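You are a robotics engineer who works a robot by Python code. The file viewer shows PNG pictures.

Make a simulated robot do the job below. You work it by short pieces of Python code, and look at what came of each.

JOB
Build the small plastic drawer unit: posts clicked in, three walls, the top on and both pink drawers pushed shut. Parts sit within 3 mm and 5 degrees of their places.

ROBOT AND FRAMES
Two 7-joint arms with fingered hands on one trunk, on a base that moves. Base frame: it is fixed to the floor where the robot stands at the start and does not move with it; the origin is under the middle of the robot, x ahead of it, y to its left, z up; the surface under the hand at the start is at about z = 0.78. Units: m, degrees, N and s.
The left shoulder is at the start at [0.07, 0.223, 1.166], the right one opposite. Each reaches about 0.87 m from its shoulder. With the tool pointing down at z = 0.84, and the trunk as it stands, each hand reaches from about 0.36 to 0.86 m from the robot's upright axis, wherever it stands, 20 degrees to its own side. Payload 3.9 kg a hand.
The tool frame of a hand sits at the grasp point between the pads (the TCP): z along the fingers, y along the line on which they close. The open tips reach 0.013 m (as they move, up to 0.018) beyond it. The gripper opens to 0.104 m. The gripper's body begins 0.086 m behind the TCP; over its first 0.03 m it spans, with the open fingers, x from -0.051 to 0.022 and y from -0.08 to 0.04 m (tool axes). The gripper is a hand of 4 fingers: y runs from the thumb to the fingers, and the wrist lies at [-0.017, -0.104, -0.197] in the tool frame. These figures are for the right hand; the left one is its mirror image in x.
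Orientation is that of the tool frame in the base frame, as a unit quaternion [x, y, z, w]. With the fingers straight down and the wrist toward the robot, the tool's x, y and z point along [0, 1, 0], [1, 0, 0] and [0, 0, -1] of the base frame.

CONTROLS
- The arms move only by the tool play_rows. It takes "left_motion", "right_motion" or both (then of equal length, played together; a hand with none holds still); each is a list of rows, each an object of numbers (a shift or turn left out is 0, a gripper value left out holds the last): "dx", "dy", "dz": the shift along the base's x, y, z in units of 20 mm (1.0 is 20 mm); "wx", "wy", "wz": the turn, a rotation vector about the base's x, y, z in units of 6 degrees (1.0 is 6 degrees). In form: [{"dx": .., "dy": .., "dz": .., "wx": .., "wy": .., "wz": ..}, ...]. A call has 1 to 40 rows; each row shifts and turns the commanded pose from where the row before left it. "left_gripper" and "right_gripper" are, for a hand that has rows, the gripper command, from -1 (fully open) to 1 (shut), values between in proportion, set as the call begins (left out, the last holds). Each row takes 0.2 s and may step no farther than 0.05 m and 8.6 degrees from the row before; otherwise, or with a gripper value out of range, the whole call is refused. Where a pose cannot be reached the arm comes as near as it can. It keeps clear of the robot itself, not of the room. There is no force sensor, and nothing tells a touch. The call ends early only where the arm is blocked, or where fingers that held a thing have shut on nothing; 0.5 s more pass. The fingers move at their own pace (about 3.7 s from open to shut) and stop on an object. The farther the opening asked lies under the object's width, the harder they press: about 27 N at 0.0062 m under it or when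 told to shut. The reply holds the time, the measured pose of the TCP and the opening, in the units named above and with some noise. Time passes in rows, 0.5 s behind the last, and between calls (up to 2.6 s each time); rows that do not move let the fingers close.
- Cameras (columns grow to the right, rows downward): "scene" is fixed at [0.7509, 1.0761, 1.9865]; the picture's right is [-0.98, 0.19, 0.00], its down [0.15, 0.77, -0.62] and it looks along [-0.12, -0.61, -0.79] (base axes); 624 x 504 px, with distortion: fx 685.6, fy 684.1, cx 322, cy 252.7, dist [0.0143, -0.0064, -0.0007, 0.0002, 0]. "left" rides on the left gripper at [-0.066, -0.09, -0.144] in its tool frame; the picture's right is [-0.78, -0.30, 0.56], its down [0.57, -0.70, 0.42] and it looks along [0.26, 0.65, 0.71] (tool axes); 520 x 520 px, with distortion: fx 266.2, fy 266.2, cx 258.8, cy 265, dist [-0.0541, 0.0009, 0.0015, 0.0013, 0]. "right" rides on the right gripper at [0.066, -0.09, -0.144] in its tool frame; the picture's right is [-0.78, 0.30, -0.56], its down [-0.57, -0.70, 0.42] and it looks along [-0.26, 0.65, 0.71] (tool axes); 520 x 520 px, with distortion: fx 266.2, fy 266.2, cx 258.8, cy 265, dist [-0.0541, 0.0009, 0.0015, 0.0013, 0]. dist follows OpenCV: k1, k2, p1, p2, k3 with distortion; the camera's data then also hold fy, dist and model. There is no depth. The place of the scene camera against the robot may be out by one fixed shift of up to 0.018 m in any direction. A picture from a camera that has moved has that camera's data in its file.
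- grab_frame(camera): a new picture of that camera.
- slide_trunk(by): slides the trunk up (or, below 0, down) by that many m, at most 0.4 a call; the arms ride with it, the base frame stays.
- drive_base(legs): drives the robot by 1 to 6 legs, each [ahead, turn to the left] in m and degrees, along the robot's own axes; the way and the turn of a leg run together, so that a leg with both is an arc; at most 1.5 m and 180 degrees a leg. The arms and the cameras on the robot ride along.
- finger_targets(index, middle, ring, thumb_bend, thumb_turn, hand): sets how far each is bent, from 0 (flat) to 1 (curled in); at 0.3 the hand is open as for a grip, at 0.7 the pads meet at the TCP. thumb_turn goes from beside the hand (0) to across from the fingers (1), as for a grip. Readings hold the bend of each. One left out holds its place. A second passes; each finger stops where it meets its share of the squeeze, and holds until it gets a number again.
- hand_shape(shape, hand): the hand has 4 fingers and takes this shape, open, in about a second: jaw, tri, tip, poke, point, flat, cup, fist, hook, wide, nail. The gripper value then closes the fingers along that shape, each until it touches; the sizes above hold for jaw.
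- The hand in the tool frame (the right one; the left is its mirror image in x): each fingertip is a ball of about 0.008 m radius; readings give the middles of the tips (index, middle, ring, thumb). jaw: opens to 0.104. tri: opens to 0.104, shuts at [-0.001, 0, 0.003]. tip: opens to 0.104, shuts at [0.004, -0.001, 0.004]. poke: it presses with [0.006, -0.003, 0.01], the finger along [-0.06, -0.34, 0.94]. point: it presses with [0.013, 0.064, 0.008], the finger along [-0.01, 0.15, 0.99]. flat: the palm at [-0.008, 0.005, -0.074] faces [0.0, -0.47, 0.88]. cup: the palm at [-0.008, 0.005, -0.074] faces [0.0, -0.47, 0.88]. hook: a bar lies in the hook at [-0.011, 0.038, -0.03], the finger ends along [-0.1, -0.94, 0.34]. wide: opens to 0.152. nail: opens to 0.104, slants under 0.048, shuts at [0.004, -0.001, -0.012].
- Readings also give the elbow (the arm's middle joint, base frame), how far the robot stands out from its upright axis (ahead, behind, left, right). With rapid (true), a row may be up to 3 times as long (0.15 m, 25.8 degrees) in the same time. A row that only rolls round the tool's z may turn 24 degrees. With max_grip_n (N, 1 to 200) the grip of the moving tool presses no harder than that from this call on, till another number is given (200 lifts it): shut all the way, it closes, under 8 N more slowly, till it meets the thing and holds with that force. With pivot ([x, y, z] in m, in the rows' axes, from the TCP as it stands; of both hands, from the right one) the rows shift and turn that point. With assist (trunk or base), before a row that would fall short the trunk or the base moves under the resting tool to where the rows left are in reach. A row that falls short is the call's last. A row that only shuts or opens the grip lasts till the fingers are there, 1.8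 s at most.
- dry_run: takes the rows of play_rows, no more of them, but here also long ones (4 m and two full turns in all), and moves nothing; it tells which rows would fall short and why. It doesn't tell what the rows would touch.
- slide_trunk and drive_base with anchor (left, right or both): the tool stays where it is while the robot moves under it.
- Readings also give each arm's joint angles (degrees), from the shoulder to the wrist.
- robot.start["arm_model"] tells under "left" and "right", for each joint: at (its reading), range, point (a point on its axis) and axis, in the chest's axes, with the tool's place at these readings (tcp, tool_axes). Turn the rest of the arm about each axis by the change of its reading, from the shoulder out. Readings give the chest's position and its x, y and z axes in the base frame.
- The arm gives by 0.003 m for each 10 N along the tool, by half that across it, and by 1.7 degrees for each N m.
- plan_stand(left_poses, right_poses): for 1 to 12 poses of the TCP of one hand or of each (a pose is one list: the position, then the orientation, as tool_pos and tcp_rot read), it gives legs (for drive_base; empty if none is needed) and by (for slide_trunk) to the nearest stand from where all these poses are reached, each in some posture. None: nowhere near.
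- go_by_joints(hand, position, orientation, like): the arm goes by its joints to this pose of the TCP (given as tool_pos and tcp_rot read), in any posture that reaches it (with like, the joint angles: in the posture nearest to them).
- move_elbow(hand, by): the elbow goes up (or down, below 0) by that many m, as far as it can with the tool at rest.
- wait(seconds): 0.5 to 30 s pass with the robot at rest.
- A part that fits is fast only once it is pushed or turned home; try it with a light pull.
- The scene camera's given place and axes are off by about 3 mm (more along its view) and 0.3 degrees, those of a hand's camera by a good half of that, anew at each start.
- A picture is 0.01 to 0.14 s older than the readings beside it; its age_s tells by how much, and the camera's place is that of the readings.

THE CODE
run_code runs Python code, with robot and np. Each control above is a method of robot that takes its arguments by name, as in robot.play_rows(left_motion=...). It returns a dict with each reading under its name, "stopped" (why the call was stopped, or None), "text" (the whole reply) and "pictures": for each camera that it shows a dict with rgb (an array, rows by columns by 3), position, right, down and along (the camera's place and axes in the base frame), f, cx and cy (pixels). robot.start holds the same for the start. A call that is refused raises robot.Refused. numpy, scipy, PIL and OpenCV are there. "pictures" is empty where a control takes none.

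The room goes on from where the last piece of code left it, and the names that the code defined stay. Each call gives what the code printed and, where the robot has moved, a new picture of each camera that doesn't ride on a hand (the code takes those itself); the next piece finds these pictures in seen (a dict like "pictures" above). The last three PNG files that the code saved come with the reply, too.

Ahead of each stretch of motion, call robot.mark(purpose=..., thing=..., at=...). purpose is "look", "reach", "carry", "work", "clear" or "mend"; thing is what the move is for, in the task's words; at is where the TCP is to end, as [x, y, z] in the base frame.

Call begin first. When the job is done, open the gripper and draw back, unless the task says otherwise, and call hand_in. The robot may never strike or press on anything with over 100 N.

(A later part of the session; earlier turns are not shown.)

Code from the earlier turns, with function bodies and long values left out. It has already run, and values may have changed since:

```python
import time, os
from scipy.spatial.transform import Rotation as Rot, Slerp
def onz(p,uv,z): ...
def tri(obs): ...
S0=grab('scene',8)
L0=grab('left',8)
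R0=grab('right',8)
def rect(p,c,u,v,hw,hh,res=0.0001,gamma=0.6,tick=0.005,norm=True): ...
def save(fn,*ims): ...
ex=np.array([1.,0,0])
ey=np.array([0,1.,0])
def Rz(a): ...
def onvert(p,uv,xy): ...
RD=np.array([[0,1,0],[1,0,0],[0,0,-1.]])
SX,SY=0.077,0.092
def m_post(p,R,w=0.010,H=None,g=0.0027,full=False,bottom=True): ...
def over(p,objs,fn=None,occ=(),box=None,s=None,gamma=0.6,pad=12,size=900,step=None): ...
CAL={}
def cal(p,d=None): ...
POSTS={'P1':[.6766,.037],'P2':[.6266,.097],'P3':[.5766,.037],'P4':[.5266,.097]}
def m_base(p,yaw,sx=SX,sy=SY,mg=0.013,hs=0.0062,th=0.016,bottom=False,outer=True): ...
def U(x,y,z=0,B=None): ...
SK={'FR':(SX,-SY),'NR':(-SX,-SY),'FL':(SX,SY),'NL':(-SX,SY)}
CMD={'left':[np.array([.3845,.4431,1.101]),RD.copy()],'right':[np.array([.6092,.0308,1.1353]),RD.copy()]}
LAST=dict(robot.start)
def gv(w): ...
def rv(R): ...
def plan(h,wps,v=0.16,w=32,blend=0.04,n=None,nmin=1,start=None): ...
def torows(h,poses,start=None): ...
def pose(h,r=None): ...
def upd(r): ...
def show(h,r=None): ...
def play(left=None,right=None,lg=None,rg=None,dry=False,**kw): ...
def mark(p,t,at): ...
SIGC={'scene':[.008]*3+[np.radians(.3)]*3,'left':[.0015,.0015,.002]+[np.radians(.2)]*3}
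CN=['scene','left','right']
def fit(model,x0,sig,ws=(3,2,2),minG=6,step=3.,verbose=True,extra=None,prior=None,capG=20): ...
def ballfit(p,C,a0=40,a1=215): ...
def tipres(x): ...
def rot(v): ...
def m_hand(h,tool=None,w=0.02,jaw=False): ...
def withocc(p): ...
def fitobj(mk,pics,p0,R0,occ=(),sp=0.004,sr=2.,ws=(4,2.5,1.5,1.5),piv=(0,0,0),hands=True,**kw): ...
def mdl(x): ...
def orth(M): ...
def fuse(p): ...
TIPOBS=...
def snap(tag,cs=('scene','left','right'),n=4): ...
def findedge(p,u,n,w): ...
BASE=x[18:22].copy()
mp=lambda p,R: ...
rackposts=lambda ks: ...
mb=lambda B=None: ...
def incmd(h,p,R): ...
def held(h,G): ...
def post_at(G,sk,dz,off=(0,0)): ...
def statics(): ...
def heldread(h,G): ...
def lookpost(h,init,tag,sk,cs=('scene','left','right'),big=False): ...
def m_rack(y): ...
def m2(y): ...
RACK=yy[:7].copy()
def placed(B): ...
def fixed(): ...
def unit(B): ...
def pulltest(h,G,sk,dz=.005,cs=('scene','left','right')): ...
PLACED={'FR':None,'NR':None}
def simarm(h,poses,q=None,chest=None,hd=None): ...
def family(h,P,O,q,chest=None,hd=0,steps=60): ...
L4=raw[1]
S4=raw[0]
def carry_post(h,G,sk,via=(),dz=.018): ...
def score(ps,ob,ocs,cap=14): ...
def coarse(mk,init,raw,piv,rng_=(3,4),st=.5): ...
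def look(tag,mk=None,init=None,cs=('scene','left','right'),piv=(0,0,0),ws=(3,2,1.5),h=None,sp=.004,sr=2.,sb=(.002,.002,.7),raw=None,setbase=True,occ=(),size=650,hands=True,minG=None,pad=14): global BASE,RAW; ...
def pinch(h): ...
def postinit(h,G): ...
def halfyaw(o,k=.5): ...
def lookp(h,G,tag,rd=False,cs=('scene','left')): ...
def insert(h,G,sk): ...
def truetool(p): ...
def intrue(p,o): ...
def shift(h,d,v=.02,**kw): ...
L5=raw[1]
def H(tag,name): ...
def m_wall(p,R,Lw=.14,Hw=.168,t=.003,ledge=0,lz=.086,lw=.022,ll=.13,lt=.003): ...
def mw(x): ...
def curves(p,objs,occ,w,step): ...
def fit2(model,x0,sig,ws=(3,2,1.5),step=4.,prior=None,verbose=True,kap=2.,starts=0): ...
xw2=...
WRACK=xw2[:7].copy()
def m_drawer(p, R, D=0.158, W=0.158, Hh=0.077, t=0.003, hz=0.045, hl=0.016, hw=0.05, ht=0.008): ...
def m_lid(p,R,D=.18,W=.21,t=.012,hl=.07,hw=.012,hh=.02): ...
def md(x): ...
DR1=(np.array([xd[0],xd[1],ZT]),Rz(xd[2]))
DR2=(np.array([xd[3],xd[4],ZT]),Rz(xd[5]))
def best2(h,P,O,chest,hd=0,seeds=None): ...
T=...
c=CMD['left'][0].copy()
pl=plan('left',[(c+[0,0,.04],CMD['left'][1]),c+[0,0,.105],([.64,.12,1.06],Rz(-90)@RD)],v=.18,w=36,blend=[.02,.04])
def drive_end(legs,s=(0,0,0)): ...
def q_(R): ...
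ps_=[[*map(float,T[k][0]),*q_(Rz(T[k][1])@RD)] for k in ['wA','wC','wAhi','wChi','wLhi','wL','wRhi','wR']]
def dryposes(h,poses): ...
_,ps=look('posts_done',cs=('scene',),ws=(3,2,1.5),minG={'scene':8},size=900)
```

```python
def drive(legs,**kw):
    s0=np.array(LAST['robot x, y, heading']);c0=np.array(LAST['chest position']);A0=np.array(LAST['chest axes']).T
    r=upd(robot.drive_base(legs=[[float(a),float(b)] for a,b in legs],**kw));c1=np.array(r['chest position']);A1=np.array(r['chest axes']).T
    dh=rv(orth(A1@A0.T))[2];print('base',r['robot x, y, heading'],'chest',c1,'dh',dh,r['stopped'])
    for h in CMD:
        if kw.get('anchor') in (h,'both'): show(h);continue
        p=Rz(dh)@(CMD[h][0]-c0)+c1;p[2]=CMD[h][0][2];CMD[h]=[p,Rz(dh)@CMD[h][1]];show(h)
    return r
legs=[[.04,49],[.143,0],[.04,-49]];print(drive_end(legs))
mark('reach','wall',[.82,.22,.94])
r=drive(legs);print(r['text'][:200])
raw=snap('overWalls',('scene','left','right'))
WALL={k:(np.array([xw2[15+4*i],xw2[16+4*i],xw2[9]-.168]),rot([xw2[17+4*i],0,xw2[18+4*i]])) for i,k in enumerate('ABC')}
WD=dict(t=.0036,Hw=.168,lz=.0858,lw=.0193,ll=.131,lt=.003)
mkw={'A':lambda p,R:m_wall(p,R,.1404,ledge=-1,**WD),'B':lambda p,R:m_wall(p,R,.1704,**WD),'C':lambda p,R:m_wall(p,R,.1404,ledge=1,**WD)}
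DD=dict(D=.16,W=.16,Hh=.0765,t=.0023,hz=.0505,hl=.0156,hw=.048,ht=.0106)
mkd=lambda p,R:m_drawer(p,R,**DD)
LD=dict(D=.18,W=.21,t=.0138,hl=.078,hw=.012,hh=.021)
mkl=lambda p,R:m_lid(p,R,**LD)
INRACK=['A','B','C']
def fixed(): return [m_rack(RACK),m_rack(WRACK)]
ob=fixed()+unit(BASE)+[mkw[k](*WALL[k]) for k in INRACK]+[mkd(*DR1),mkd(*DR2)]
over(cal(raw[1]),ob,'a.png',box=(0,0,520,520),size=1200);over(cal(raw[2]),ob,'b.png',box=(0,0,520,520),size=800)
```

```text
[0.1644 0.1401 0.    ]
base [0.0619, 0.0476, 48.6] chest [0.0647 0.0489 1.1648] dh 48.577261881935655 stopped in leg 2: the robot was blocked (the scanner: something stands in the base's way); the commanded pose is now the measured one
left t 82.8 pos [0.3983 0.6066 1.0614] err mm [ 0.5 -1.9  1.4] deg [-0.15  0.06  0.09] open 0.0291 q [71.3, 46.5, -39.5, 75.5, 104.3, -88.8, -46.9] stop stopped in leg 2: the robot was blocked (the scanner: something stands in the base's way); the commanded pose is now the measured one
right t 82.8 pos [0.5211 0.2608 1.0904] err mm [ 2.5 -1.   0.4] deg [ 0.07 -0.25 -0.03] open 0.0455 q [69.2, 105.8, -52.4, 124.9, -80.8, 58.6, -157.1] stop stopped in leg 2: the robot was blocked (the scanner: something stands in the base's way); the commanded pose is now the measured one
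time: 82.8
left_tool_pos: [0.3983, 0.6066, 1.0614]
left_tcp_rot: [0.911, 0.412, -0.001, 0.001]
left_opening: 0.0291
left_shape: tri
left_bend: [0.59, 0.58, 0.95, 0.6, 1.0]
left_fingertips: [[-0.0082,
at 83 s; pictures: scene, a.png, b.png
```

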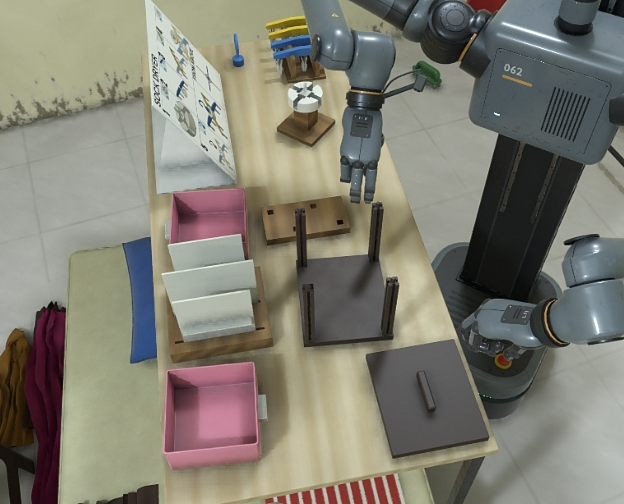

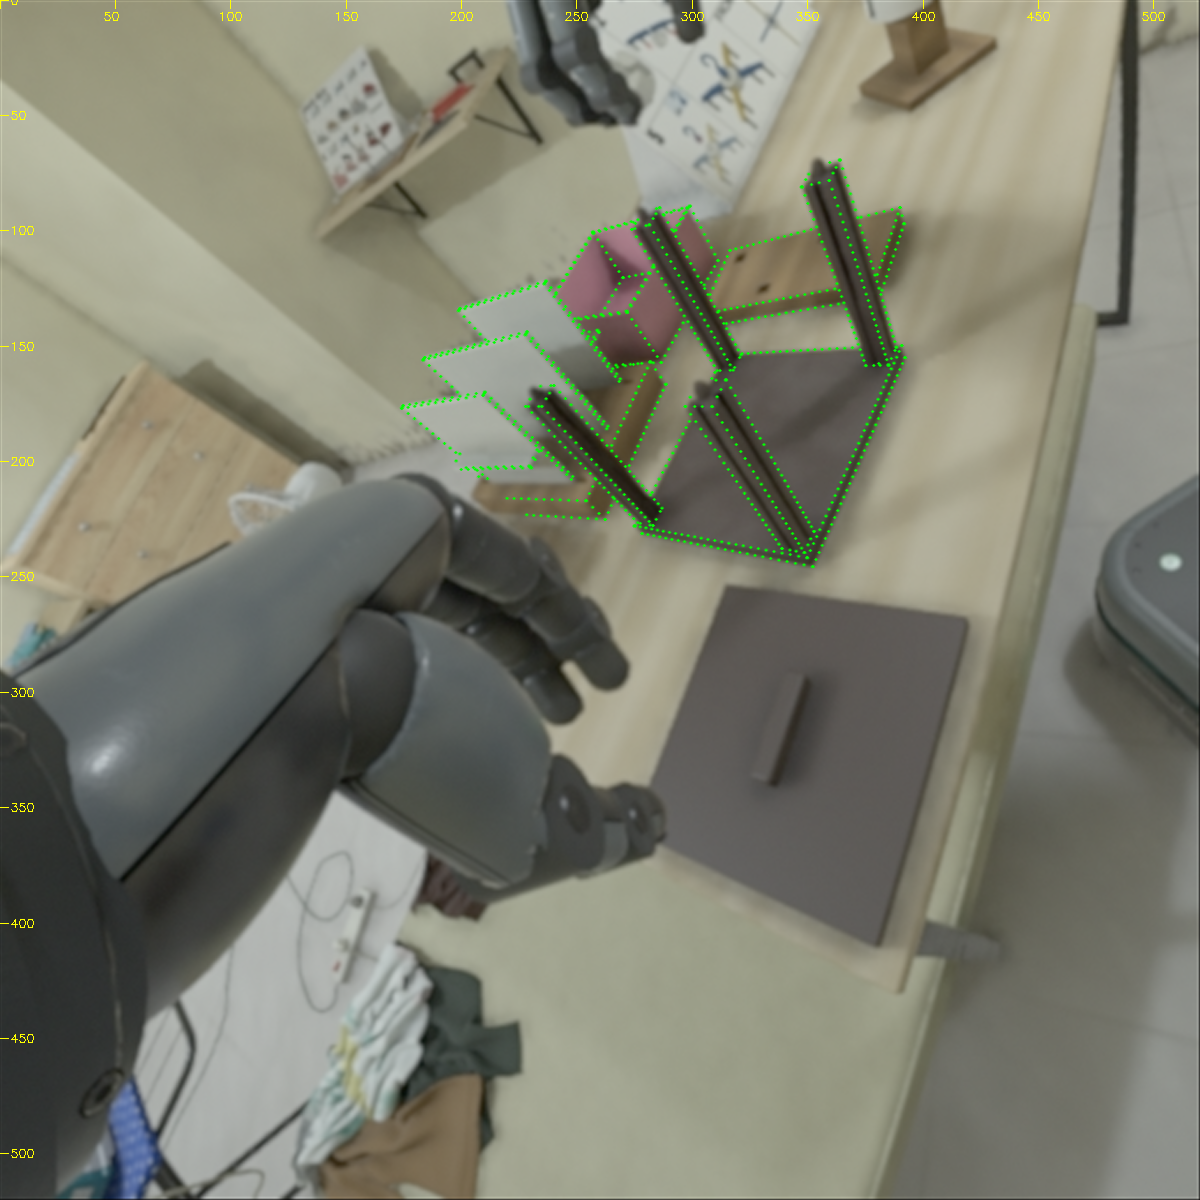

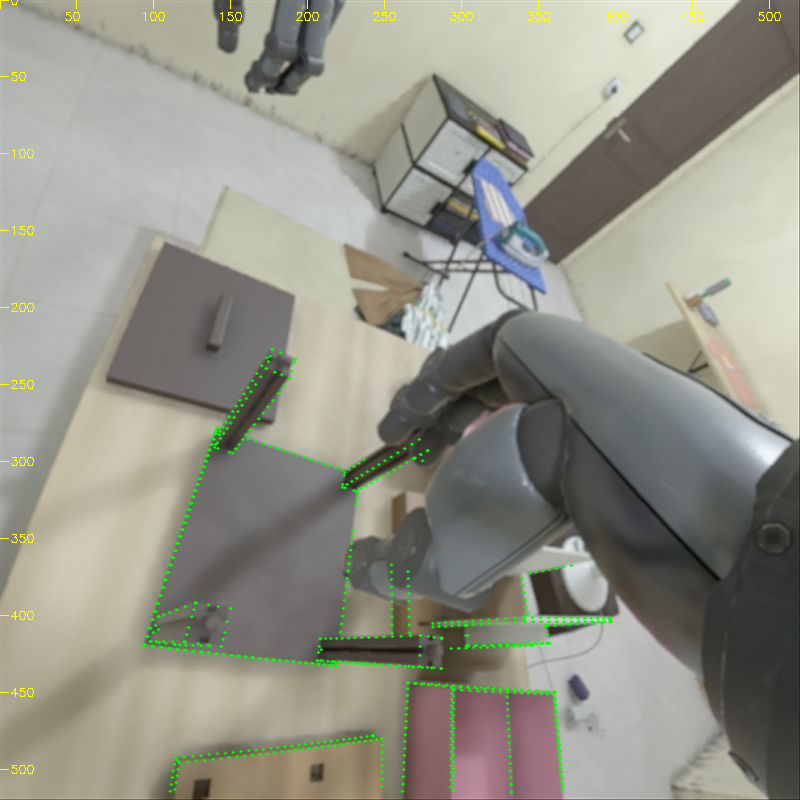

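```python
for h in CMD: CMD[h]=list(pose(h))
Sd,Ld,Rd=[cal(q) for q in raw]
for z in (.25,.35,.45,.55):
    print(z,'L',onz(Ld,(474,150),z)[:2],onz(Ld,(380,515),z)[:2],'L0',onz(cal(L0),(515,335),z)[:2],onz(cal(L0),(172,503),z)[:2],'S',onz(Sd,(430,490),z)[:2],'R',onz(Rd,(146,122),z)[:2],'baseL',onz(Ld,(476,255),z)[:2])
print('led',tri([(Ld,(507,244)),(Sd,(0,0))])[0] if 0 else '')
save('a.png',rect(cal(S4),[0,0,.2],-ey,-ex,.4,.4,res=.001,tick=.05,gamma=.6),rect(Ld,[.2,0.05,.2],-ey,-ex,.4,.4,res=.001,tick=.05,gamma=.6))
def tobase(P,O,s):
    cur=np.array(LAST['robot x, y, heading']);Rr=Rz(cur[2]-s[2])
    return Rr@(np.array(P)-[s[0],s[1],0])+[cur[0],cur[1],0],Rr@O
for s in ([.05,.235,-40],[.045,.25,-45]):
    f=lambda k:tobase(T[k][0],Rz(T[k][1])@RD,s)
    dryposes('left',[f(k) for k in ['wAhi','wA','wAhi','wLhi','wL','wC','wChi','wRhi','wR']])
```

```text
0.25 L [ 0.3824 -0.3175] [0.3909 0.9362] L0 [0.4021 0.1115] [0.3931 1.5283] S [0.3786 0.5493] R [0.3865 1.5504] baseL [0.3192 0.1283]
0.35 L [ 0.3722 -0.2197] [0.3798 0.9028] L0 [0.3912 0.138 ] [0.3831 1.4127] S [0.4004 0.5801] R [0.3903 1.4133] baseL [0.3156 0.1794]
0.45 L [ 0.362  -0.1219] [0.3687 0.8695] L0 [0.3803 0.1645] [0.3731 1.297 ] S [0.4222 0.611 ] R [0.394  1.2761] baseL [0.312  0.2306]
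0.55 L [ 0.3518 -0.0241] [0.3576 0.8361] L0 [0.3694 0.191 ] [0.3631 1.1813] S [0.444  0.6418] R [0.3978 1.139 ] baseL [0.3084 0.2818]
led 
every row is in reach
every row is in reach
at 83 s; pictures: scene, a.png
```

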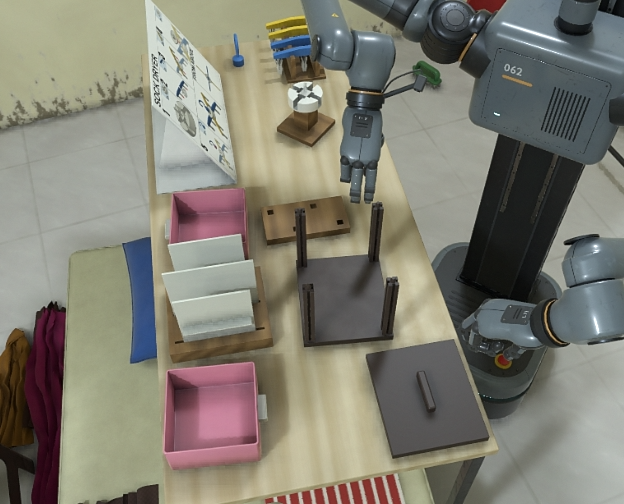

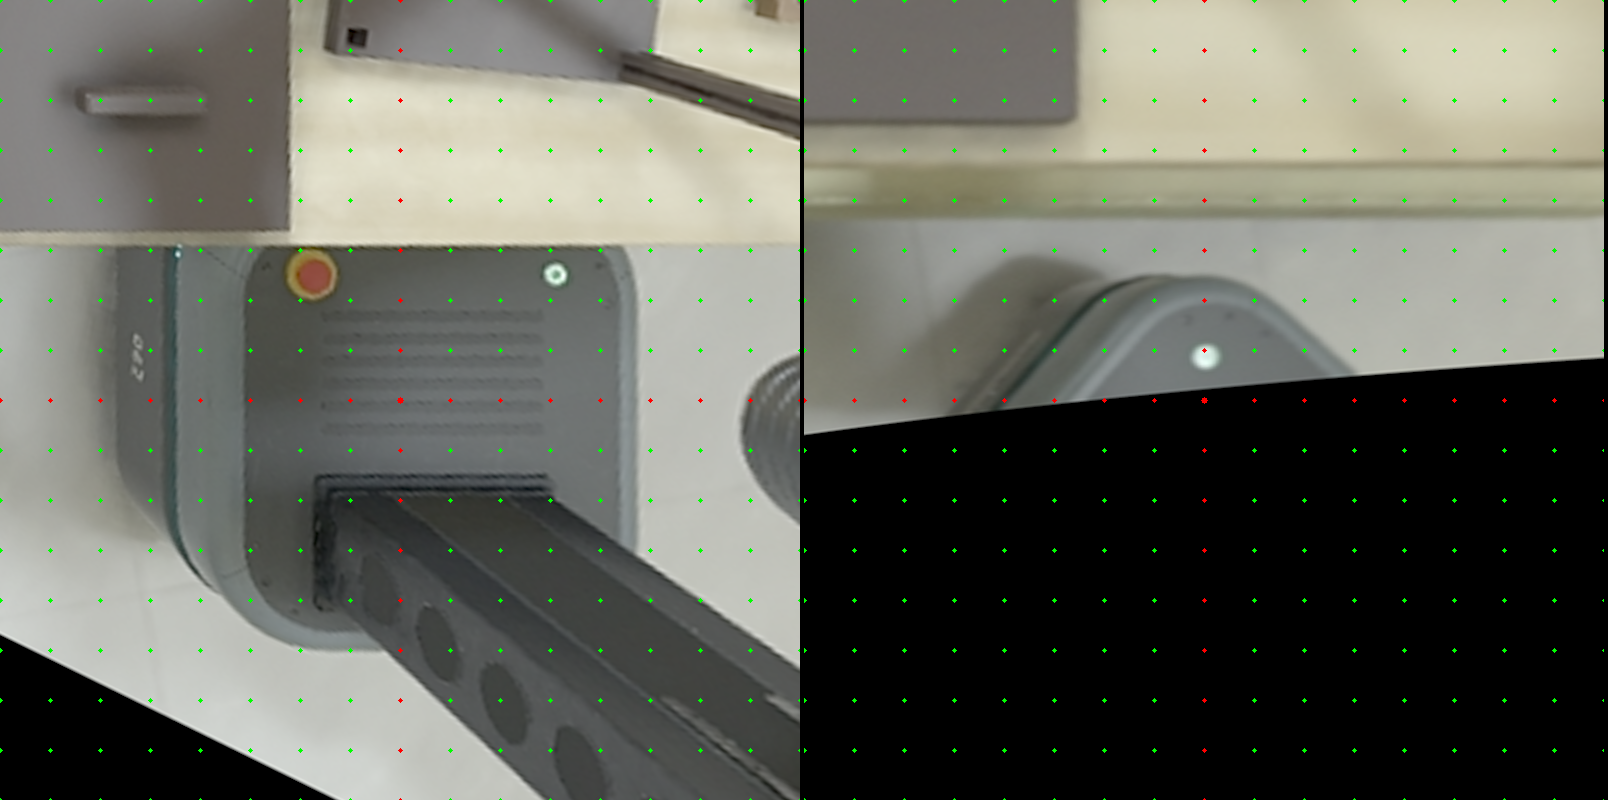

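```python
def drive(legs,**kw):
    c0=np.array(LAST['chest position']);A0=np.array(LAST['chest axes']).T
    r=upd(robot.drive_base(legs=[[float(a),float(b)] for a,b in legs],**kw));c1=np.array(r['chest position']);A1=np.array(r['chest axes']).T
    dh=rv(orth(A1@A0.T))[2];print('base',r['robot x, y, heading'],'chest',c1,'dh',round(dh,2),r['stopped'])
    for h in CMD:
        if r['stopped']: CMD[h]=list(pose(h))
        elif kw.get('anchor') not in (h,'both'):
            p=Rz(dh)@(CMD[h][0]-c0)+c1;p[2]=CMD[h][0][2];CMD[h]=[p,Rz(dh)@CMD[h][1]]
        show(h)
    if r['stopped']: raise RuntimeError(r['stopped'])
    return r
legs=[[0,45.5],[.193,0],[0,-102]];print(drive_end(legs,LAST['robot x, y, heading']))
mark('reach','wall',[.82,.22,.94])
drive(legs)
drive([[0,-42-LAST['robot x, y, heading'][2]]],anchor='left');
```

```text
[ 0.0481  0.2401 -7.9   ]
base [0.0528, 0.2432, -7.5] chest [0.0534 0.2448 1.1656] dh -56.31 None
left t 90.8 pos [0.703  0.2776 1.0609] err mm [ 0.5  1.  -0.5] deg [ 0.04 -0.16 -0.04] open 0.0291 q [71.2, 46.5, -39.4, 75.5, 104.2, -88.9, -46.9] stop None
right t 90.8 pos [ 0.4828 -0.0167  1.0893] err mm [-0.1  0.7 -1.1] deg [0.09 0.11 0.1 ] open 0.0455 q [69.1, 105.7, -52.3, 124.9, -80.9, 58.6, -157.0] stop None
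base [0.0517, 0.2437, -42.5] chest [0.0532 0.2446 1.1658] dh -34.6 None
left t 96.4 pos [0.702  0.2764 1.062 ] err mm [-0.5 -0.2  0.6] deg [ 0.03 -0.27 -0.27] open 0.0291 q [16.1, 124.4, -23.7, 97.3, 157.5, -64.4, -68.5] stop None
right t 96.4 pos [ 0.2592 -0.2139  1.0896] err mm [ 1.4  1.2 -0.8] deg [ 0.09  0.1  -0.23] open 0.0455 q [68.5, 105.4, -51.7, 124.8, -81.1, 58.8, -156.6] stop None
at 96 s; pictures: scene
```

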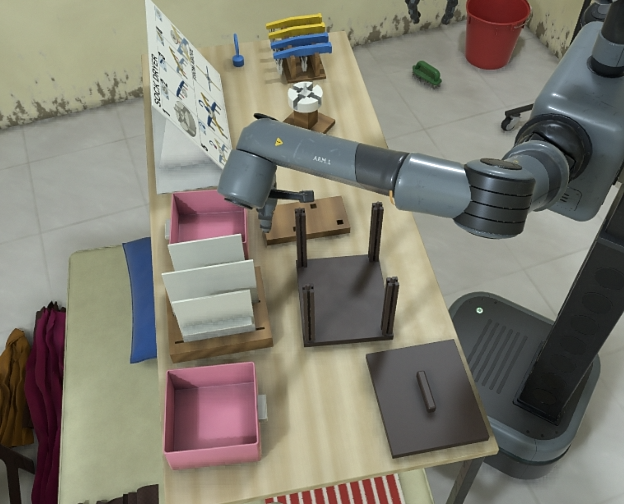

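```python
PW={}
def wallpose(k,dz=0,B=None):
    B=BASE if B is None else B
    return {'A':(U(0,SY,dz,B),Rz(B[3])),'C':(U(0,-SY,dz,B),Rz(B[3])),'B':(U(SX,0,dz,B),Rz(B[3]+90))}[k]
mpf=lambda p,R:m_post(p,R,.0098,.1692,full=True)
EXTRA=[]
def unit(B): return [mb(B)]+placed(B)+[mkw[k](*wallpose(k,.0005,B)) for k in PW]+[f(B) for f in EXTRA]
def loose(): return [mkw[k](*WALL[k]) for k in INRACK]+[mkd(*d) for d in ONTABLE]
ONTABLE=[DR1,DR2]
_,ps=look('stand2',cs=('left',),ws=(4,3,2,1.5),h='left',sb=(.0001,.0001,.02),occ=loose(),size=1100)
P,O=truetool(ps[0]);print('tool err',(P-CMD['left'][0])*1000,rv(O@CMD['left'][1].T),LAST['left_elbow'])
def wallgrasp(k,depth=.016):
    p,R=WALL[k];return p+R@[0,0,.168-depth],R@Rz(-90)@RD
gA=wallgrasp('A');print(gA[0])
Y=Rz(BASE[3]-90)@RD
dryposes('left',[(gA[0]+[0,0,.05],gA[1]),gA,(gA[0]+[0,0,.2],gA[1]),(U(0,SY,.35),Y),(U(0,SY,.25),Y),(U(0,SY,.15),Y)])
```

```text
n,med|r| [(511, 0.19)] 
base [ 0.5615  0.2954  0.799  -5.3162] d mm/deg [-0.1   0.05  0.  ] cams [[0.36, -0.18, -0.35, -0.12, -0.17, -0.08]]
tool err [-0.056   0.5973  0.5926] [-0.0022 -0.2606  0.0487] [0.4273, 0.5354, 1.3264]
[0.82   0.2201 0.9399]
left hand would fall short: row 4, 5, 6 (row 4: joint 2 at its end (1 is at the shoulder); short by 0.015 m and 0.0 degrees; another posture of the arm reaches the last pose; with assist the robot looks for a place from which the rows are in reach)
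at 96 s; pictures: scene, a.png
```

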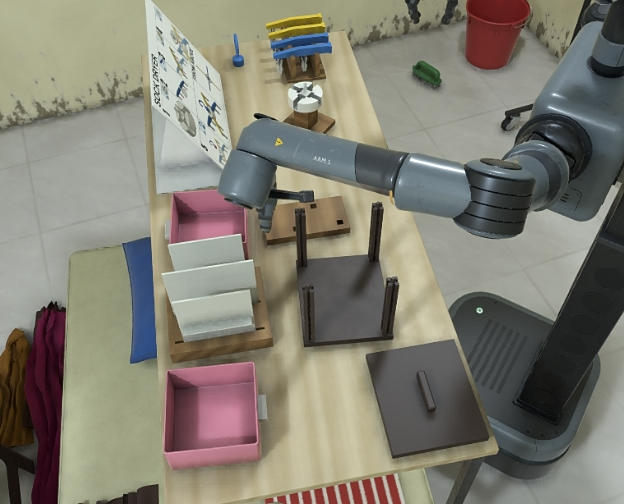

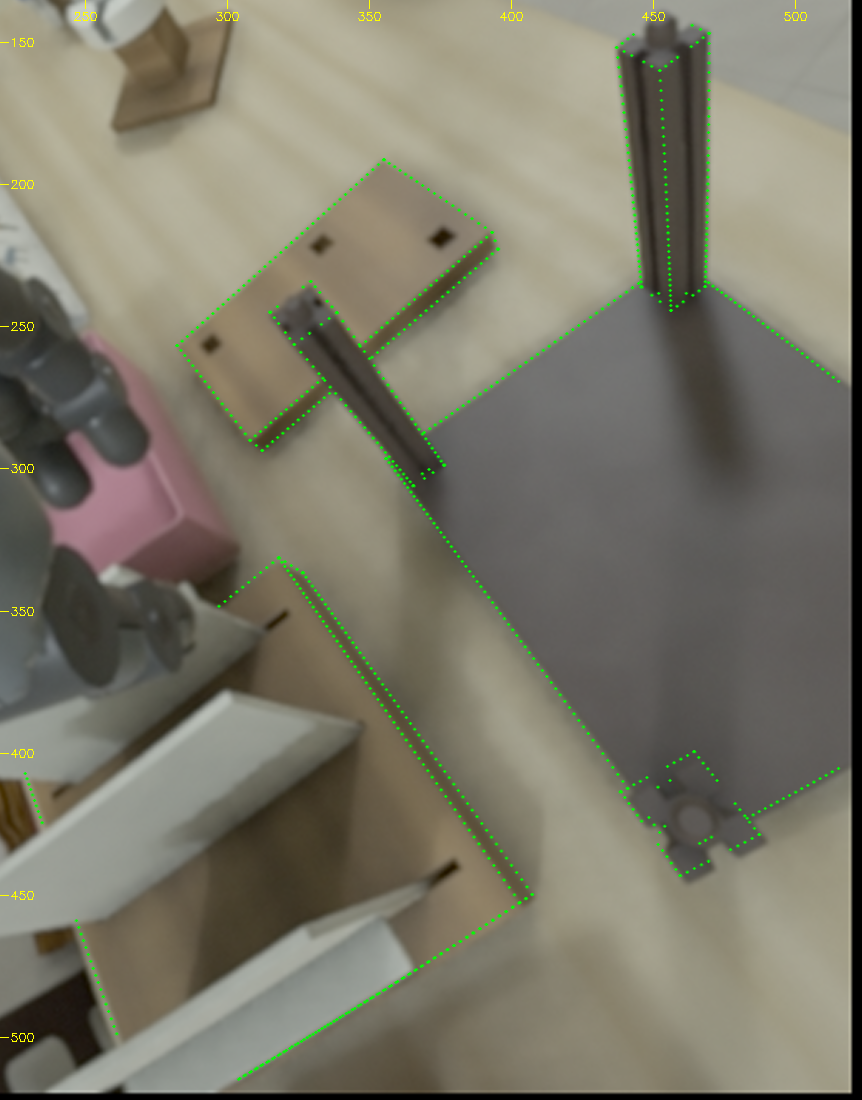

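```python
V=[H('posts_done','scene'),H('overWalls','left'),H('overWalls','right'),H('stand2','left')]
KS=['FR','NR','FL','NL']
def mdl(x):
    B=BASE+[x[0],x[1],0,x[2]];t=x[3:11].reshape(4,2);e=x[11:].reshape(-1,6)
    ob=fixed()+[mb(B)]+[mp(U(*SK[k],.0015,B),Rz(B[3])@rot([*t[i],0])) for i,k in enumerate(KS)]
    ps=[cal(V[0])]+[cal(cal(q),np.r_[d[:3],np.radians(d[3:])]) for q,d in zip(V[1:],e)]
    return [(q,ob,LO) for q in ps]
LO=loose()
sig=np.r_[.0005,.0005,.2,[.01]*8,([.003]*3+[.15]*3)*3]
x,sd=fit(mdl,np.zeros(29),sig,ws=(8,6,4,3,2,1.5));print(x[:11].round(4),(x[11:].reshape(-1,6)*[1e3,1e3,1e3,1,1,1]).round(2))
sig[3:11]=.5
x,sd=fit(mdl,x,sig,ws=(3,2,1.5),prior=np.zeros(29));print(x[:11].round(4),(x[11:].reshape(-1,6)*[1e3,1e3,1e3,1,1,1]).round(2))
M=mdl(x)
for k in (1,2,3): print('world shift',(M[k][0]['position']-cal(V[k])['position'])*1000)
B=BASE+[x[0],x[1],0,x[2]];Rb=Rz(B[3])
save('a.png',*[rect(M[j][0],U(*SK[k],.1707,B),-Rb[:,1],-Rb[:,0],.016,.016,tick=.002,res=.00008) for j,k in [(3,'FL'),(3,'FR'),(2,'NR'),(2,'FR')]])
over(M[3][0],M[3][1],'b.png',size=1000,occ=LO)
hd=LAST['robot x, y, heading'][2]
for P,O in [tuple(CMD['left']),gA,(gA[0]+[0,0,.2],gA[1]),(U(0,SY,.34),Y),(U(0,SY,.155),Y),(U(0,-SY,.34),Y),(U(0,-SY,.155),Y)]:
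    print(P)
    for f in family('left',P,O,[40,90,-10,90,120,-80,-60],hd=hd)[::2]: print('   ',*f)
```

```text
n,med|r| [(587, 0.16), (438, 0.13), (520, 0.13), (482, 0.14)] 
[-0.0001  0.0001  0.0253  0.0001  0.0016 -0.0002 -0.0005 -0.0003 -0.0008  0.0001  0.0012] [[-0.62 -1.73 -0.98 -0.15  0.02  0.05]
 [-0.02  0.12  0.31 -0.1   0.06  0.07]
 [ 0.83 -0.59 -0.58 -0.16 -0.24 -0.03]]
n,med|r| [(589, 0.17), (443, 0.13), (527, 0.13), (482, 0.12)] 
[-0.0002  0.      0.0022  0.0054  0.2144 -0.011   0.0155 -0.1868 -0.0034 -0.0293  0.1723] [[-0.63 -1.62 -1.01 -0.14  0.02  0.04]
 [ 0.41  0.22  0.37 -0.1   0.01  0.13]
 [ 0.92 -0.36 -0.64 -0.13 -0.25 -0.04]]
world shift [ 0.0419 -0.9649  1.7631]
world shift [ 0.5838 -0.0088 -0.1228]
world shift [-1.0222  0.5841  0.1003]
[0.7025 0.2766 1.0614]
    [ 156.  127. -144.  102.  121.  -79.  -50.] [0.44 0.57 1.21] 3
    [ 138.  121. -131.  103.  127.  -75.  -53.] [0.44 0.57 1.24] 16
    [ 121.  119. -116.  103.  132.  -72.  -55.] [0.44 0.57 1.25] 28
    [ 103.  118. -100.  103.  136.  -71.  -57.] [0.44 0.57 1.27] 28
    [ 86. 118. -84. 103. 139. -69. -58.] [0.44 0.56 1.27] 25
    [ 68. 118. -68. 102. 143. -68. -59.] [0.43 0.56 1.28] 21
    [ 51. 119. -52. 101. 146. -67. -61.] [0.43 0.55 1.29] 18
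    [ 33. 121. -37.  99. 151. -66. -64.] [0.43 0.55 1.31] 13
    [ 16. 125. -24.  97. 158. -65. -68.] [0.43 0.53 1.33] 6
[0.82   0.2201 0.9399]
    [ 100.   84. -125.   66.  161.  -56.  -76.] [0.53 0.43 1.27] 3
    [  89.   87. -108.   69.  150.  -57.  -70.] [0.53 0.45 1.25] 14
    [ 77.  89. -90.  71. 142. -58. -66.] [0.53 0.46 1.23] 22
    [ 64.  89. -72.  72. 134. -61. -62.] [0.53 0.47 1.21] 30
    [ 51.  87. -54.  73. 126. -64. -58.] [0.53 0.48 1.19] 38
    [ 40.  83. -36.  73. 117. -68. -55.] [0.52 0.48 1.16] 47
    [ 31.  77. -20.  74. 106. -74. -52.] [0.52 0.48 1.13] 41
    [ 28.  67.  -5.  74.  93. -82. -50.] [0.52 0.47 1.09] 33
    [ 28.  56.   8.  74.  79. -92. -51.] [0.51 0.44 1.05] 23
    [  32.   45.   19.   73.   64. -101.  -54.] [0.51 0.39 1.02] 14
    [  38.   36.   30.   71.   48. -108.  -60.] [0.51 0.35 1.01] 7
    [  45.   29.   41.   69.   32. -113.  -68.] [0.51 0.3  1.02] 2
[0.82   0.2201 1.1399]
    [ 130.   81. -141.   57.  161.  -75.  -66.] [0.5  0.42 1.34] 3
    [ 122.   86. -124.   60.  150.  -76.  -60.] [0.51 0.44 1.32] 14
    [ 111.   90. -106.   63.  141.  -78.  -56.] [0.51 0.45 1.3 ] 23
    [ 98.  91. -87.  64. 134. -80. -53.] [0.52 0.46 1.28] 30
    [ 85.  91. -68.  65. 128. -83. -50.] [0.52 0.46 1.26] 32
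    [ 72.  89. -50.  66. 121. -86. -47.] [0.53 0.46 1.24] 29
    [ 62.  84. -32.  66. 112. -91. -45.] [0.53 0.46 1.22] 24
    [ 55.  77. -14.  66. 101. -98. -43.] [0.54 0.44 1.19] 17
    [  53.   68.    0.   66.   87. -106.  -42.] [0.55 0.42 1.16] 9
    [  55.   58.   13.   66.   71. -114.  -44.] [0.55 0.38 1.14] 1
[0.57  0.387 1.139]
[0.57  0.387 0.954]
    [ 76. 147. -97. 130. 142. -57. -76.] [0.3  0.61 1.29] 0
    [ 60. 145. -86. 128. 153. -53. -84.] [0.31 0.59 1.32] 2
[0.553  0.2038 1.139 ]
    [ 163.  138. -131.  134.  115.  -86.  -15.] [0.43 0.57 1.16] 7
    [ 147.  132. -118.  134.  121.  -79.  -18.] [0.42 0.59 1.2 ] 10
    [ 130.  129. -103.  134.  126.  -75.  -21.] [0.41 0.59 1.22] 10
    [113. 128. -87. 134. 132. -71. -23.] [0.4  0.59 1.25] 10
    [ 96. 128. -72. 133. 137. -68. -26.] [0.39 0.59 1.27] 11
    [ 79. 130. -57. 132. 143. -64. -30.] [0.38 0.59 1.29] 12
    [ 63. 133. -43. 130. 150. -61. -35.] [0.36 0.58 1.32] 14
    [ 47. 139. -31. 128. 160. -58. -43.] [0.34 0.56 1.36] 4
[0.553  0.2038 0.954 ]
    [ 133.  137. -141.  141.  100.  -56.  -29.] [0.39 0.6  1.18] 3
    [ 118.  131. -128.  141.  106.  -48.  -30.] [0.4  0.6  1.22] 3
    [ 101.  127. -113.  142.  112.  -43.  -32.] [0.4  0.59 1.25] 2
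    [ 85. 126. -97. 142. 118. -40. -35.] [0.4  0.59 1.27] 2
    [ 69. 125. -80. 141. 124. -37. -37.] [0.4  0.58 1.29] 3
    [ 53. 126. -64. 140. 131. -34. -41.] [0.4  0.57 1.31] 4
    [ 38. 128. -49. 139. 139. -32. -46.] [0.4  0.55 1.32] 5
    [ 23. 131. -36. 137. 149. -29. -53.] [0.4  0.54 1.35] 7
    [ 12. 136. -25. 134. 163. -28. -63.] [0.4  0.51 1.37] 1
at 96 s; pictures: a.png, b.png
```

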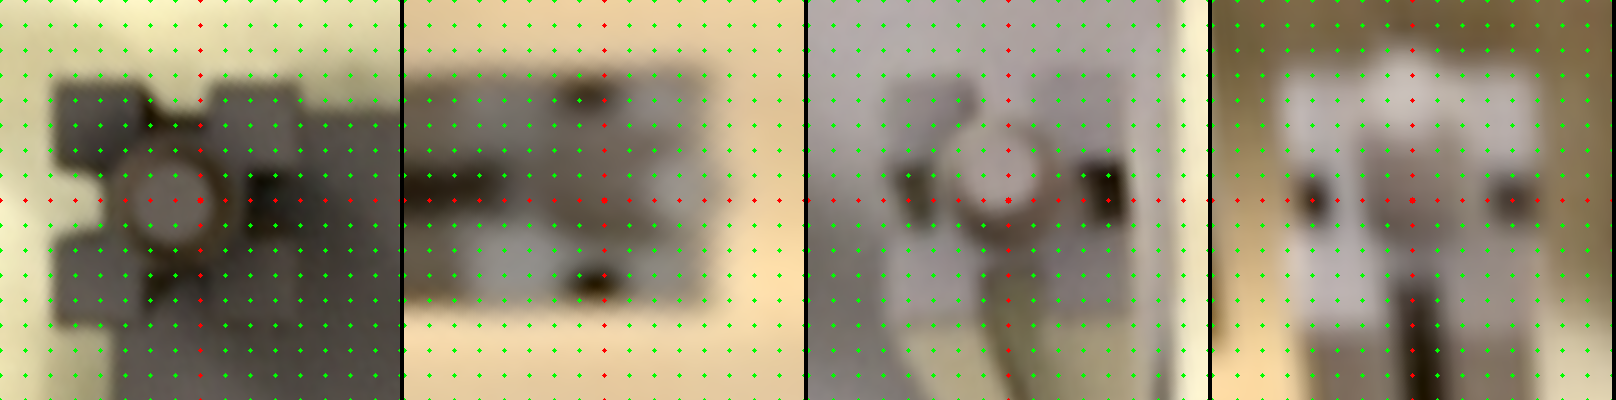

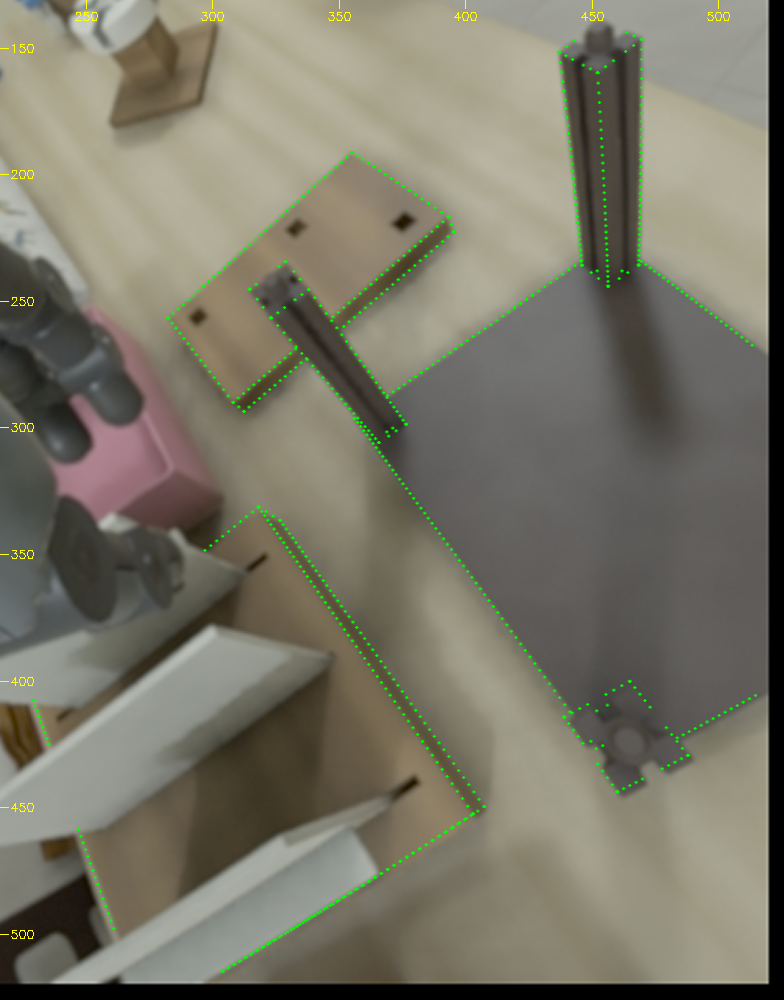

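```python
V=[H('posts_done','scene'),H('overWalls','left'),H('overWalls','right'),H('stand2','left'),H('overNL','left'),H('NLpress','left'),H('overP3','left')]
Bv=[BASE]*4+[np.array([.5621,.2956,.799,-5.59])]*3
def mdl(x):
    t=x[:12].reshape(4,3);e=x[14:].reshape(-1,6);out=[]
    for j,(q,B,d) in enumerate(zip(V,Bv,e)):
        ob=[m_base(B[:3],B[3],mg=.013,bottom=True,th=.016)]+[m_post(U(*SK[k],0,B),Rz(B[3])@rot(t[i]),x[12],x[13]) for i,k in enumerate(KS) if j<4 or k!='NL']
        out.append((cal(cal(q),np.r_[d[:3],np.radians(d[3:])]),ob+fixed(),LO+([] if j<4 or j==6 else [mp(U(*SK['NL'],.01,B),Rz(B[3]))])))
    return out
x0=np.r_[np.zeros(12),.0098,.1705,np.zeros(42)];sig=np.r_[[.6,.6,1]*4,.0002,.001,[.0002]*3+[.02]*3,([.002]*3+[.2]*3)*6]
for ini in (0,-.6):
    xi=x0.copy();xi[6]=ini;xi[20:38]=np.array([[-0.63,-1.62,-1.01,-0.14,0.02,0.04],[0.41,0.22,0.37,-0.1,0.01,0.13],[0.92,-0.36,-0.64,-0.13,-0.25,-0.04]]).ravel()*np.tile([1e-3]*3+[1]*3,3)
    x,sd=fit2(mdl,xi,sig,ws=(3,2,1.5),prior=x0,step=3);print(x[:12].reshape(4,3).round(2),x[12:14],sd[:12].round(2),(x[14:].reshape(-1,6)*[1e3,1e3,1e3,1,1,1]).round(2),sep='\n')
M=mdl(x)
save('a.png',*[over(M[j][0],[M[j][1][3]],size=650,pad=10) for j in (0,1,3,4)])
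```

```text
n,med [(560, 0.25), (583, 0.25), (589, 0.25), (605, 0.25), (742, 0.13), (794, 0.13), (411, 0.13)] cost 1917
[[ 0.03 -0.05  0.33]
 [-0.    0.    5.69]
 [-0.21 -0.26 -0.05]
 [-0.09  0.04  2.23]]
[0.0095 0.1696]
[0.04 0.05 0.26 0.05 0.04 0.21 0.05 0.05 0.29 0.14 0.07 0.54]
[[ 0.16  0.1  -0.37  0.   -0.    0.03]
 [ 1.36 -1.05  0.09 -0.04 -0.16  0.04]
 [-0.04 -0.29  0.36 -0.16  0.08  0.06]
 [ 2.99 -1.36  0.03 -0.28 -0.49  0.04]
 [ 0.42  0.22 -0.33 -0.04 -0.17 -0.13]
 [ 1.21  1.7  -0.27  0.04 -0.12 -0.03]
 [ 1.42 -0.05 -0.29  0.05 -0.25  0.01]]
n,med [(560, 0.25), (583, 0.25), (593, 0.25), (607, 0.25), (742, 0.12), (793, 0.12), (425, 0.12)] cost 1912
[[ 0.04 -0.06  0.29]
 [-0.03 -0.04  5.61]
 [-0.15 -0.28 -0.43]
 [-0.18  0.07  2.2 ]]
[0.0095 0.1697]
[0.04 0.05 0.26 0.05 0.04 0.2  0.05 0.05 0.3  0.17 0.08 0.54]
[[ 0.17  0.09 -0.36  0.   -0.    0.03]
 [ 1.65 -1.19  0.03 -0.05 -0.18  0.04]
 [-0.02 -0.33  0.34 -0.17  0.09  0.07]
 [ 3.33 -0.84 -0.13 -0.22 -0.53  0.03]
 [ 0.49  0.18 -0.33 -0.04 -0.18 -0.13]
 [ 1.29  1.69 -0.24  0.05 -0.13 -0.03]
 [ 1.43 -0.05 -0.3   0.05 -0.25  0.01]]
at 96 s; pictures: none, as the robot has not moved
```

```python
EP=[('start',['scene','left','right'],0,['P1','P2','P3','P4'],[],None),('overP2',['right'],0,['P1','P2','P3','P4'],[],None),('overFR',['right'],0,['P1','P3','P4'],[],'FR'),
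('overP4',['scene','left','right'],1,['P1','P3','P4'],['FR'],None),('overP1',['scene','left'],2,['P1','P3'],['FR','NR'],None),('overFL',['left'],2,['P3'],['FR','NR'],'FL'),
('overP3',['scene','left'],3,['P3'],['FR','NR','FL'],None),('overNL',['left'],3,[],['FR','NR','FL'],'NL'),('posts_done',['scene'],4,[],KS,None),('overWalls',['left','right'],4,[],KS,None),('stand2',['left'],4,[],KS,None)]
B0=np.array([[.5633,.2964,-5.62],[.5643,.2958,-5.94],[.562,.2945,-5.95],[.5621,.2956,-5.6],[.5616,.2954,-5.32]])
PL=[(dict(H(t,c),minG=18 if c=='scene' else 7),e,st,pl_,hl) for t,cs_,e,st,pl_,hl in EP for c in cs_]
nh=sum(p[0]['name']!='scene' for p in PL)
x0=np.r_[np.ravel([CAL[c] for c in CN]),B0.ravel(),.799,.016,.0098,.1705,.001,RACK,WRACK,np.ravel(list(POSTS.values())),np.zeros(12),np.zeros(6*nh)]
sig=np.r_[np.ravel([SIGC[c] for c in CN]),[.005,.005,1]*5,.005,.002,.0003,.002,.001,([.005]*6+[1])*2,[.005]*8,[.3,.3,1]*4,np.ravel([([.0012]*3+[.002]*3 if p[0].get('tag') in('overWalls','stand2') else [.0005]*3+[.001]*3) for p in PL if p[0]['name']!='scene'])]
_c={}
def cached(key,f):
    if key not in _c:
        if len(_c)>3000:_c.clear()
        _c[key]=f()
    return _c[key]
def mdl(x):
    Bs=x[18:33].reshape(5,3);zb,th,w,Hh,dz=x[33:38];r1=x[38:45];r2=x[45:52];pp_=x[52:60].reshape(4,2);t=x[60:72].reshape(4,3);e=iter(x[72:].reshape(-1,6));out=[]
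    for j,(q,ep,st,pl_,hl) in enumerate(PL):
        def mk():
            B=np.r_[Bs[ep,:2],zb,Bs[ep,2]]
            return [m_base(B[:3],B[3],mg=.013,bottom=True,th=th),m_rack(r1),m_rack(r2)]+[m_post([*pp_[int(k[1])-1],r1[2]+dz],np.eye(3),w,Hh) for k in st]+[m_post(U(*SK[k],0,B),Rz(B[3])@rot(t[KS.index(k)]),w,Hh) for k in pl_]
        ob=cached((j,x[18:72].tobytes()),mk)
        d=x[6*CN.index(q['name']):][:6]+(0 if q['name']=='scene' else next(e))
        out.append((cal(q,d),ob,cached(('o',j),lambda:LO+([m_post(U(*SK[hl],.01),np.eye(3),.015,.2)] if hl else []))))
    return out
TIPOBS=TIPOBS[:2]
for p in (L4,L5):
    for t in p['tips'][:2]:
        C=p['tool'][0]+p['tool'][1]@t;c_,r_=ballfit(p,C,-35,140);TIPOBS.append((p,C,c_));print(c_,r_)
pr=x0.copy();pr[:18]=0;xi=x0.copy();xi[6:12]+=np.r_[.0014,0,0,np.radians([0,-.22,0])]
t0=time.time();xc,sd=fit(mdl,xi,sig,prior=pr,ws=(3,2,1.5),extra=tipres,step=4);print(time.time()-t0)
print(xc[:18].reshape(3,6),x0[:18].reshape(3,6),xc[18:33].reshape(5,3),xc[33:38],xc[38:52].reshape(2,7),xc[60:72].reshape(4,3),(xc[72:].reshape(-1,6)*1000).round(1),sep='\n')
```

```text
[260.9508 282.0412] 9.239332918572458
[239.6764 296.2658] 9.023837840161505
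[260.3515 280.9994] 9.291917422361093
[239.6068 296.2593] 9.241658738646041
n,med|r| [(394, 0.16), (364, 0.09), (255, 0.08), (462, 0.1), (404, 0.07), (376, 0.14), (409, 0.1), (391, 0.09), (379, 0.15), (298, 0.08), (212, 0.06), (364, 0.14), (251, 0.1), (408, 0.08), (356, 0.15), (308, 0.13), (374, 0.11), (375, 0.11)] [-1.3 -0.5 -0.2  0.4  0.7 -1.9  0.8  0.1  0.4 -0.6 -1.7  0.3]
5.232185363769531
[[-0.0026  0.0101  0.0034 -0.0032 -0.0038 -0.0003]
 [ 0.0017 -0.0021 -0.0007 -0.0013  0.0019  0.0016]
 [-0.0001 -0.0006  0.0013 -0.0027 -0.0005  0.0028]]
[[-0.0027  0.0115  0.0045 -0.0018 -0.0029 -0.0005]
 [ 0.001  -0.0004 -0.0018  0.0015  0.0042 -0.0003]
 [-0.0009 -0.0005 -0.0004 -0.0018  0.0018  0.001 ]]
[[ 0.5643  0.2963 -5.6499]
 [ 0.5655  0.2955 -5.9169]
 [ 0.5631  0.2944 -5.8474]
 [ 0.5632  0.2955 -5.6428]
 [ 0.5624  0.2954 -5.2396]]
[0.7979 0.0141 0.0096 0.1704 0.0001]
[[0.6017 0.0661 0.799  0.0949 0.0499 0.0188 0.1693]
 [0.8216 0.2864 0.8151 0.0998 0.0898 0.0349 0.0857]]
[[ 0.0134  0.0792  0.6856]
 [ 0.0457 -0.0121  1.5225]
 [-0.0443 -0.0033  0.0514]
 [ 0.004   0.0726  0.4782]]
[[-0.   0.4 -0.  -0.5  0.1  0.7]
 [ 0.2 -0.   0.1  0.1  0.3  0.2]
 [ 0.5 -0.2 -0.   0.5  0.4  0. ]
 [ 0.3 -0.2  0.2  0.   0.3 -0.5]
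 [-0.2  0.3 -0.2 -0.5 -0.1  0.3]
 [ 0.3  0.3 -0.1 -0.6 -0.3  0.4]
 [ 0.3  0.2  0.3  0.  -0.2  0.2]
 [ 0.1  0.2  0.  -0.4  0.3  0.1]
 [ 0.4  0.3  0.2  0.7  0.8 -0.2]
 [-0.5 -0.  -0.1 -0.3 -0.2 -0.7]
 [-0.3  0.1 -1.1 -0.1  0.3 -0.7]
 [ 0.5  0.8 -0.3 -1.   1.2 -0.3]
 [ 0.2  1.  -0.4 -2.1 -2.8  0.2]]
at 96 s; pictures: none, as the robot has not moved
```

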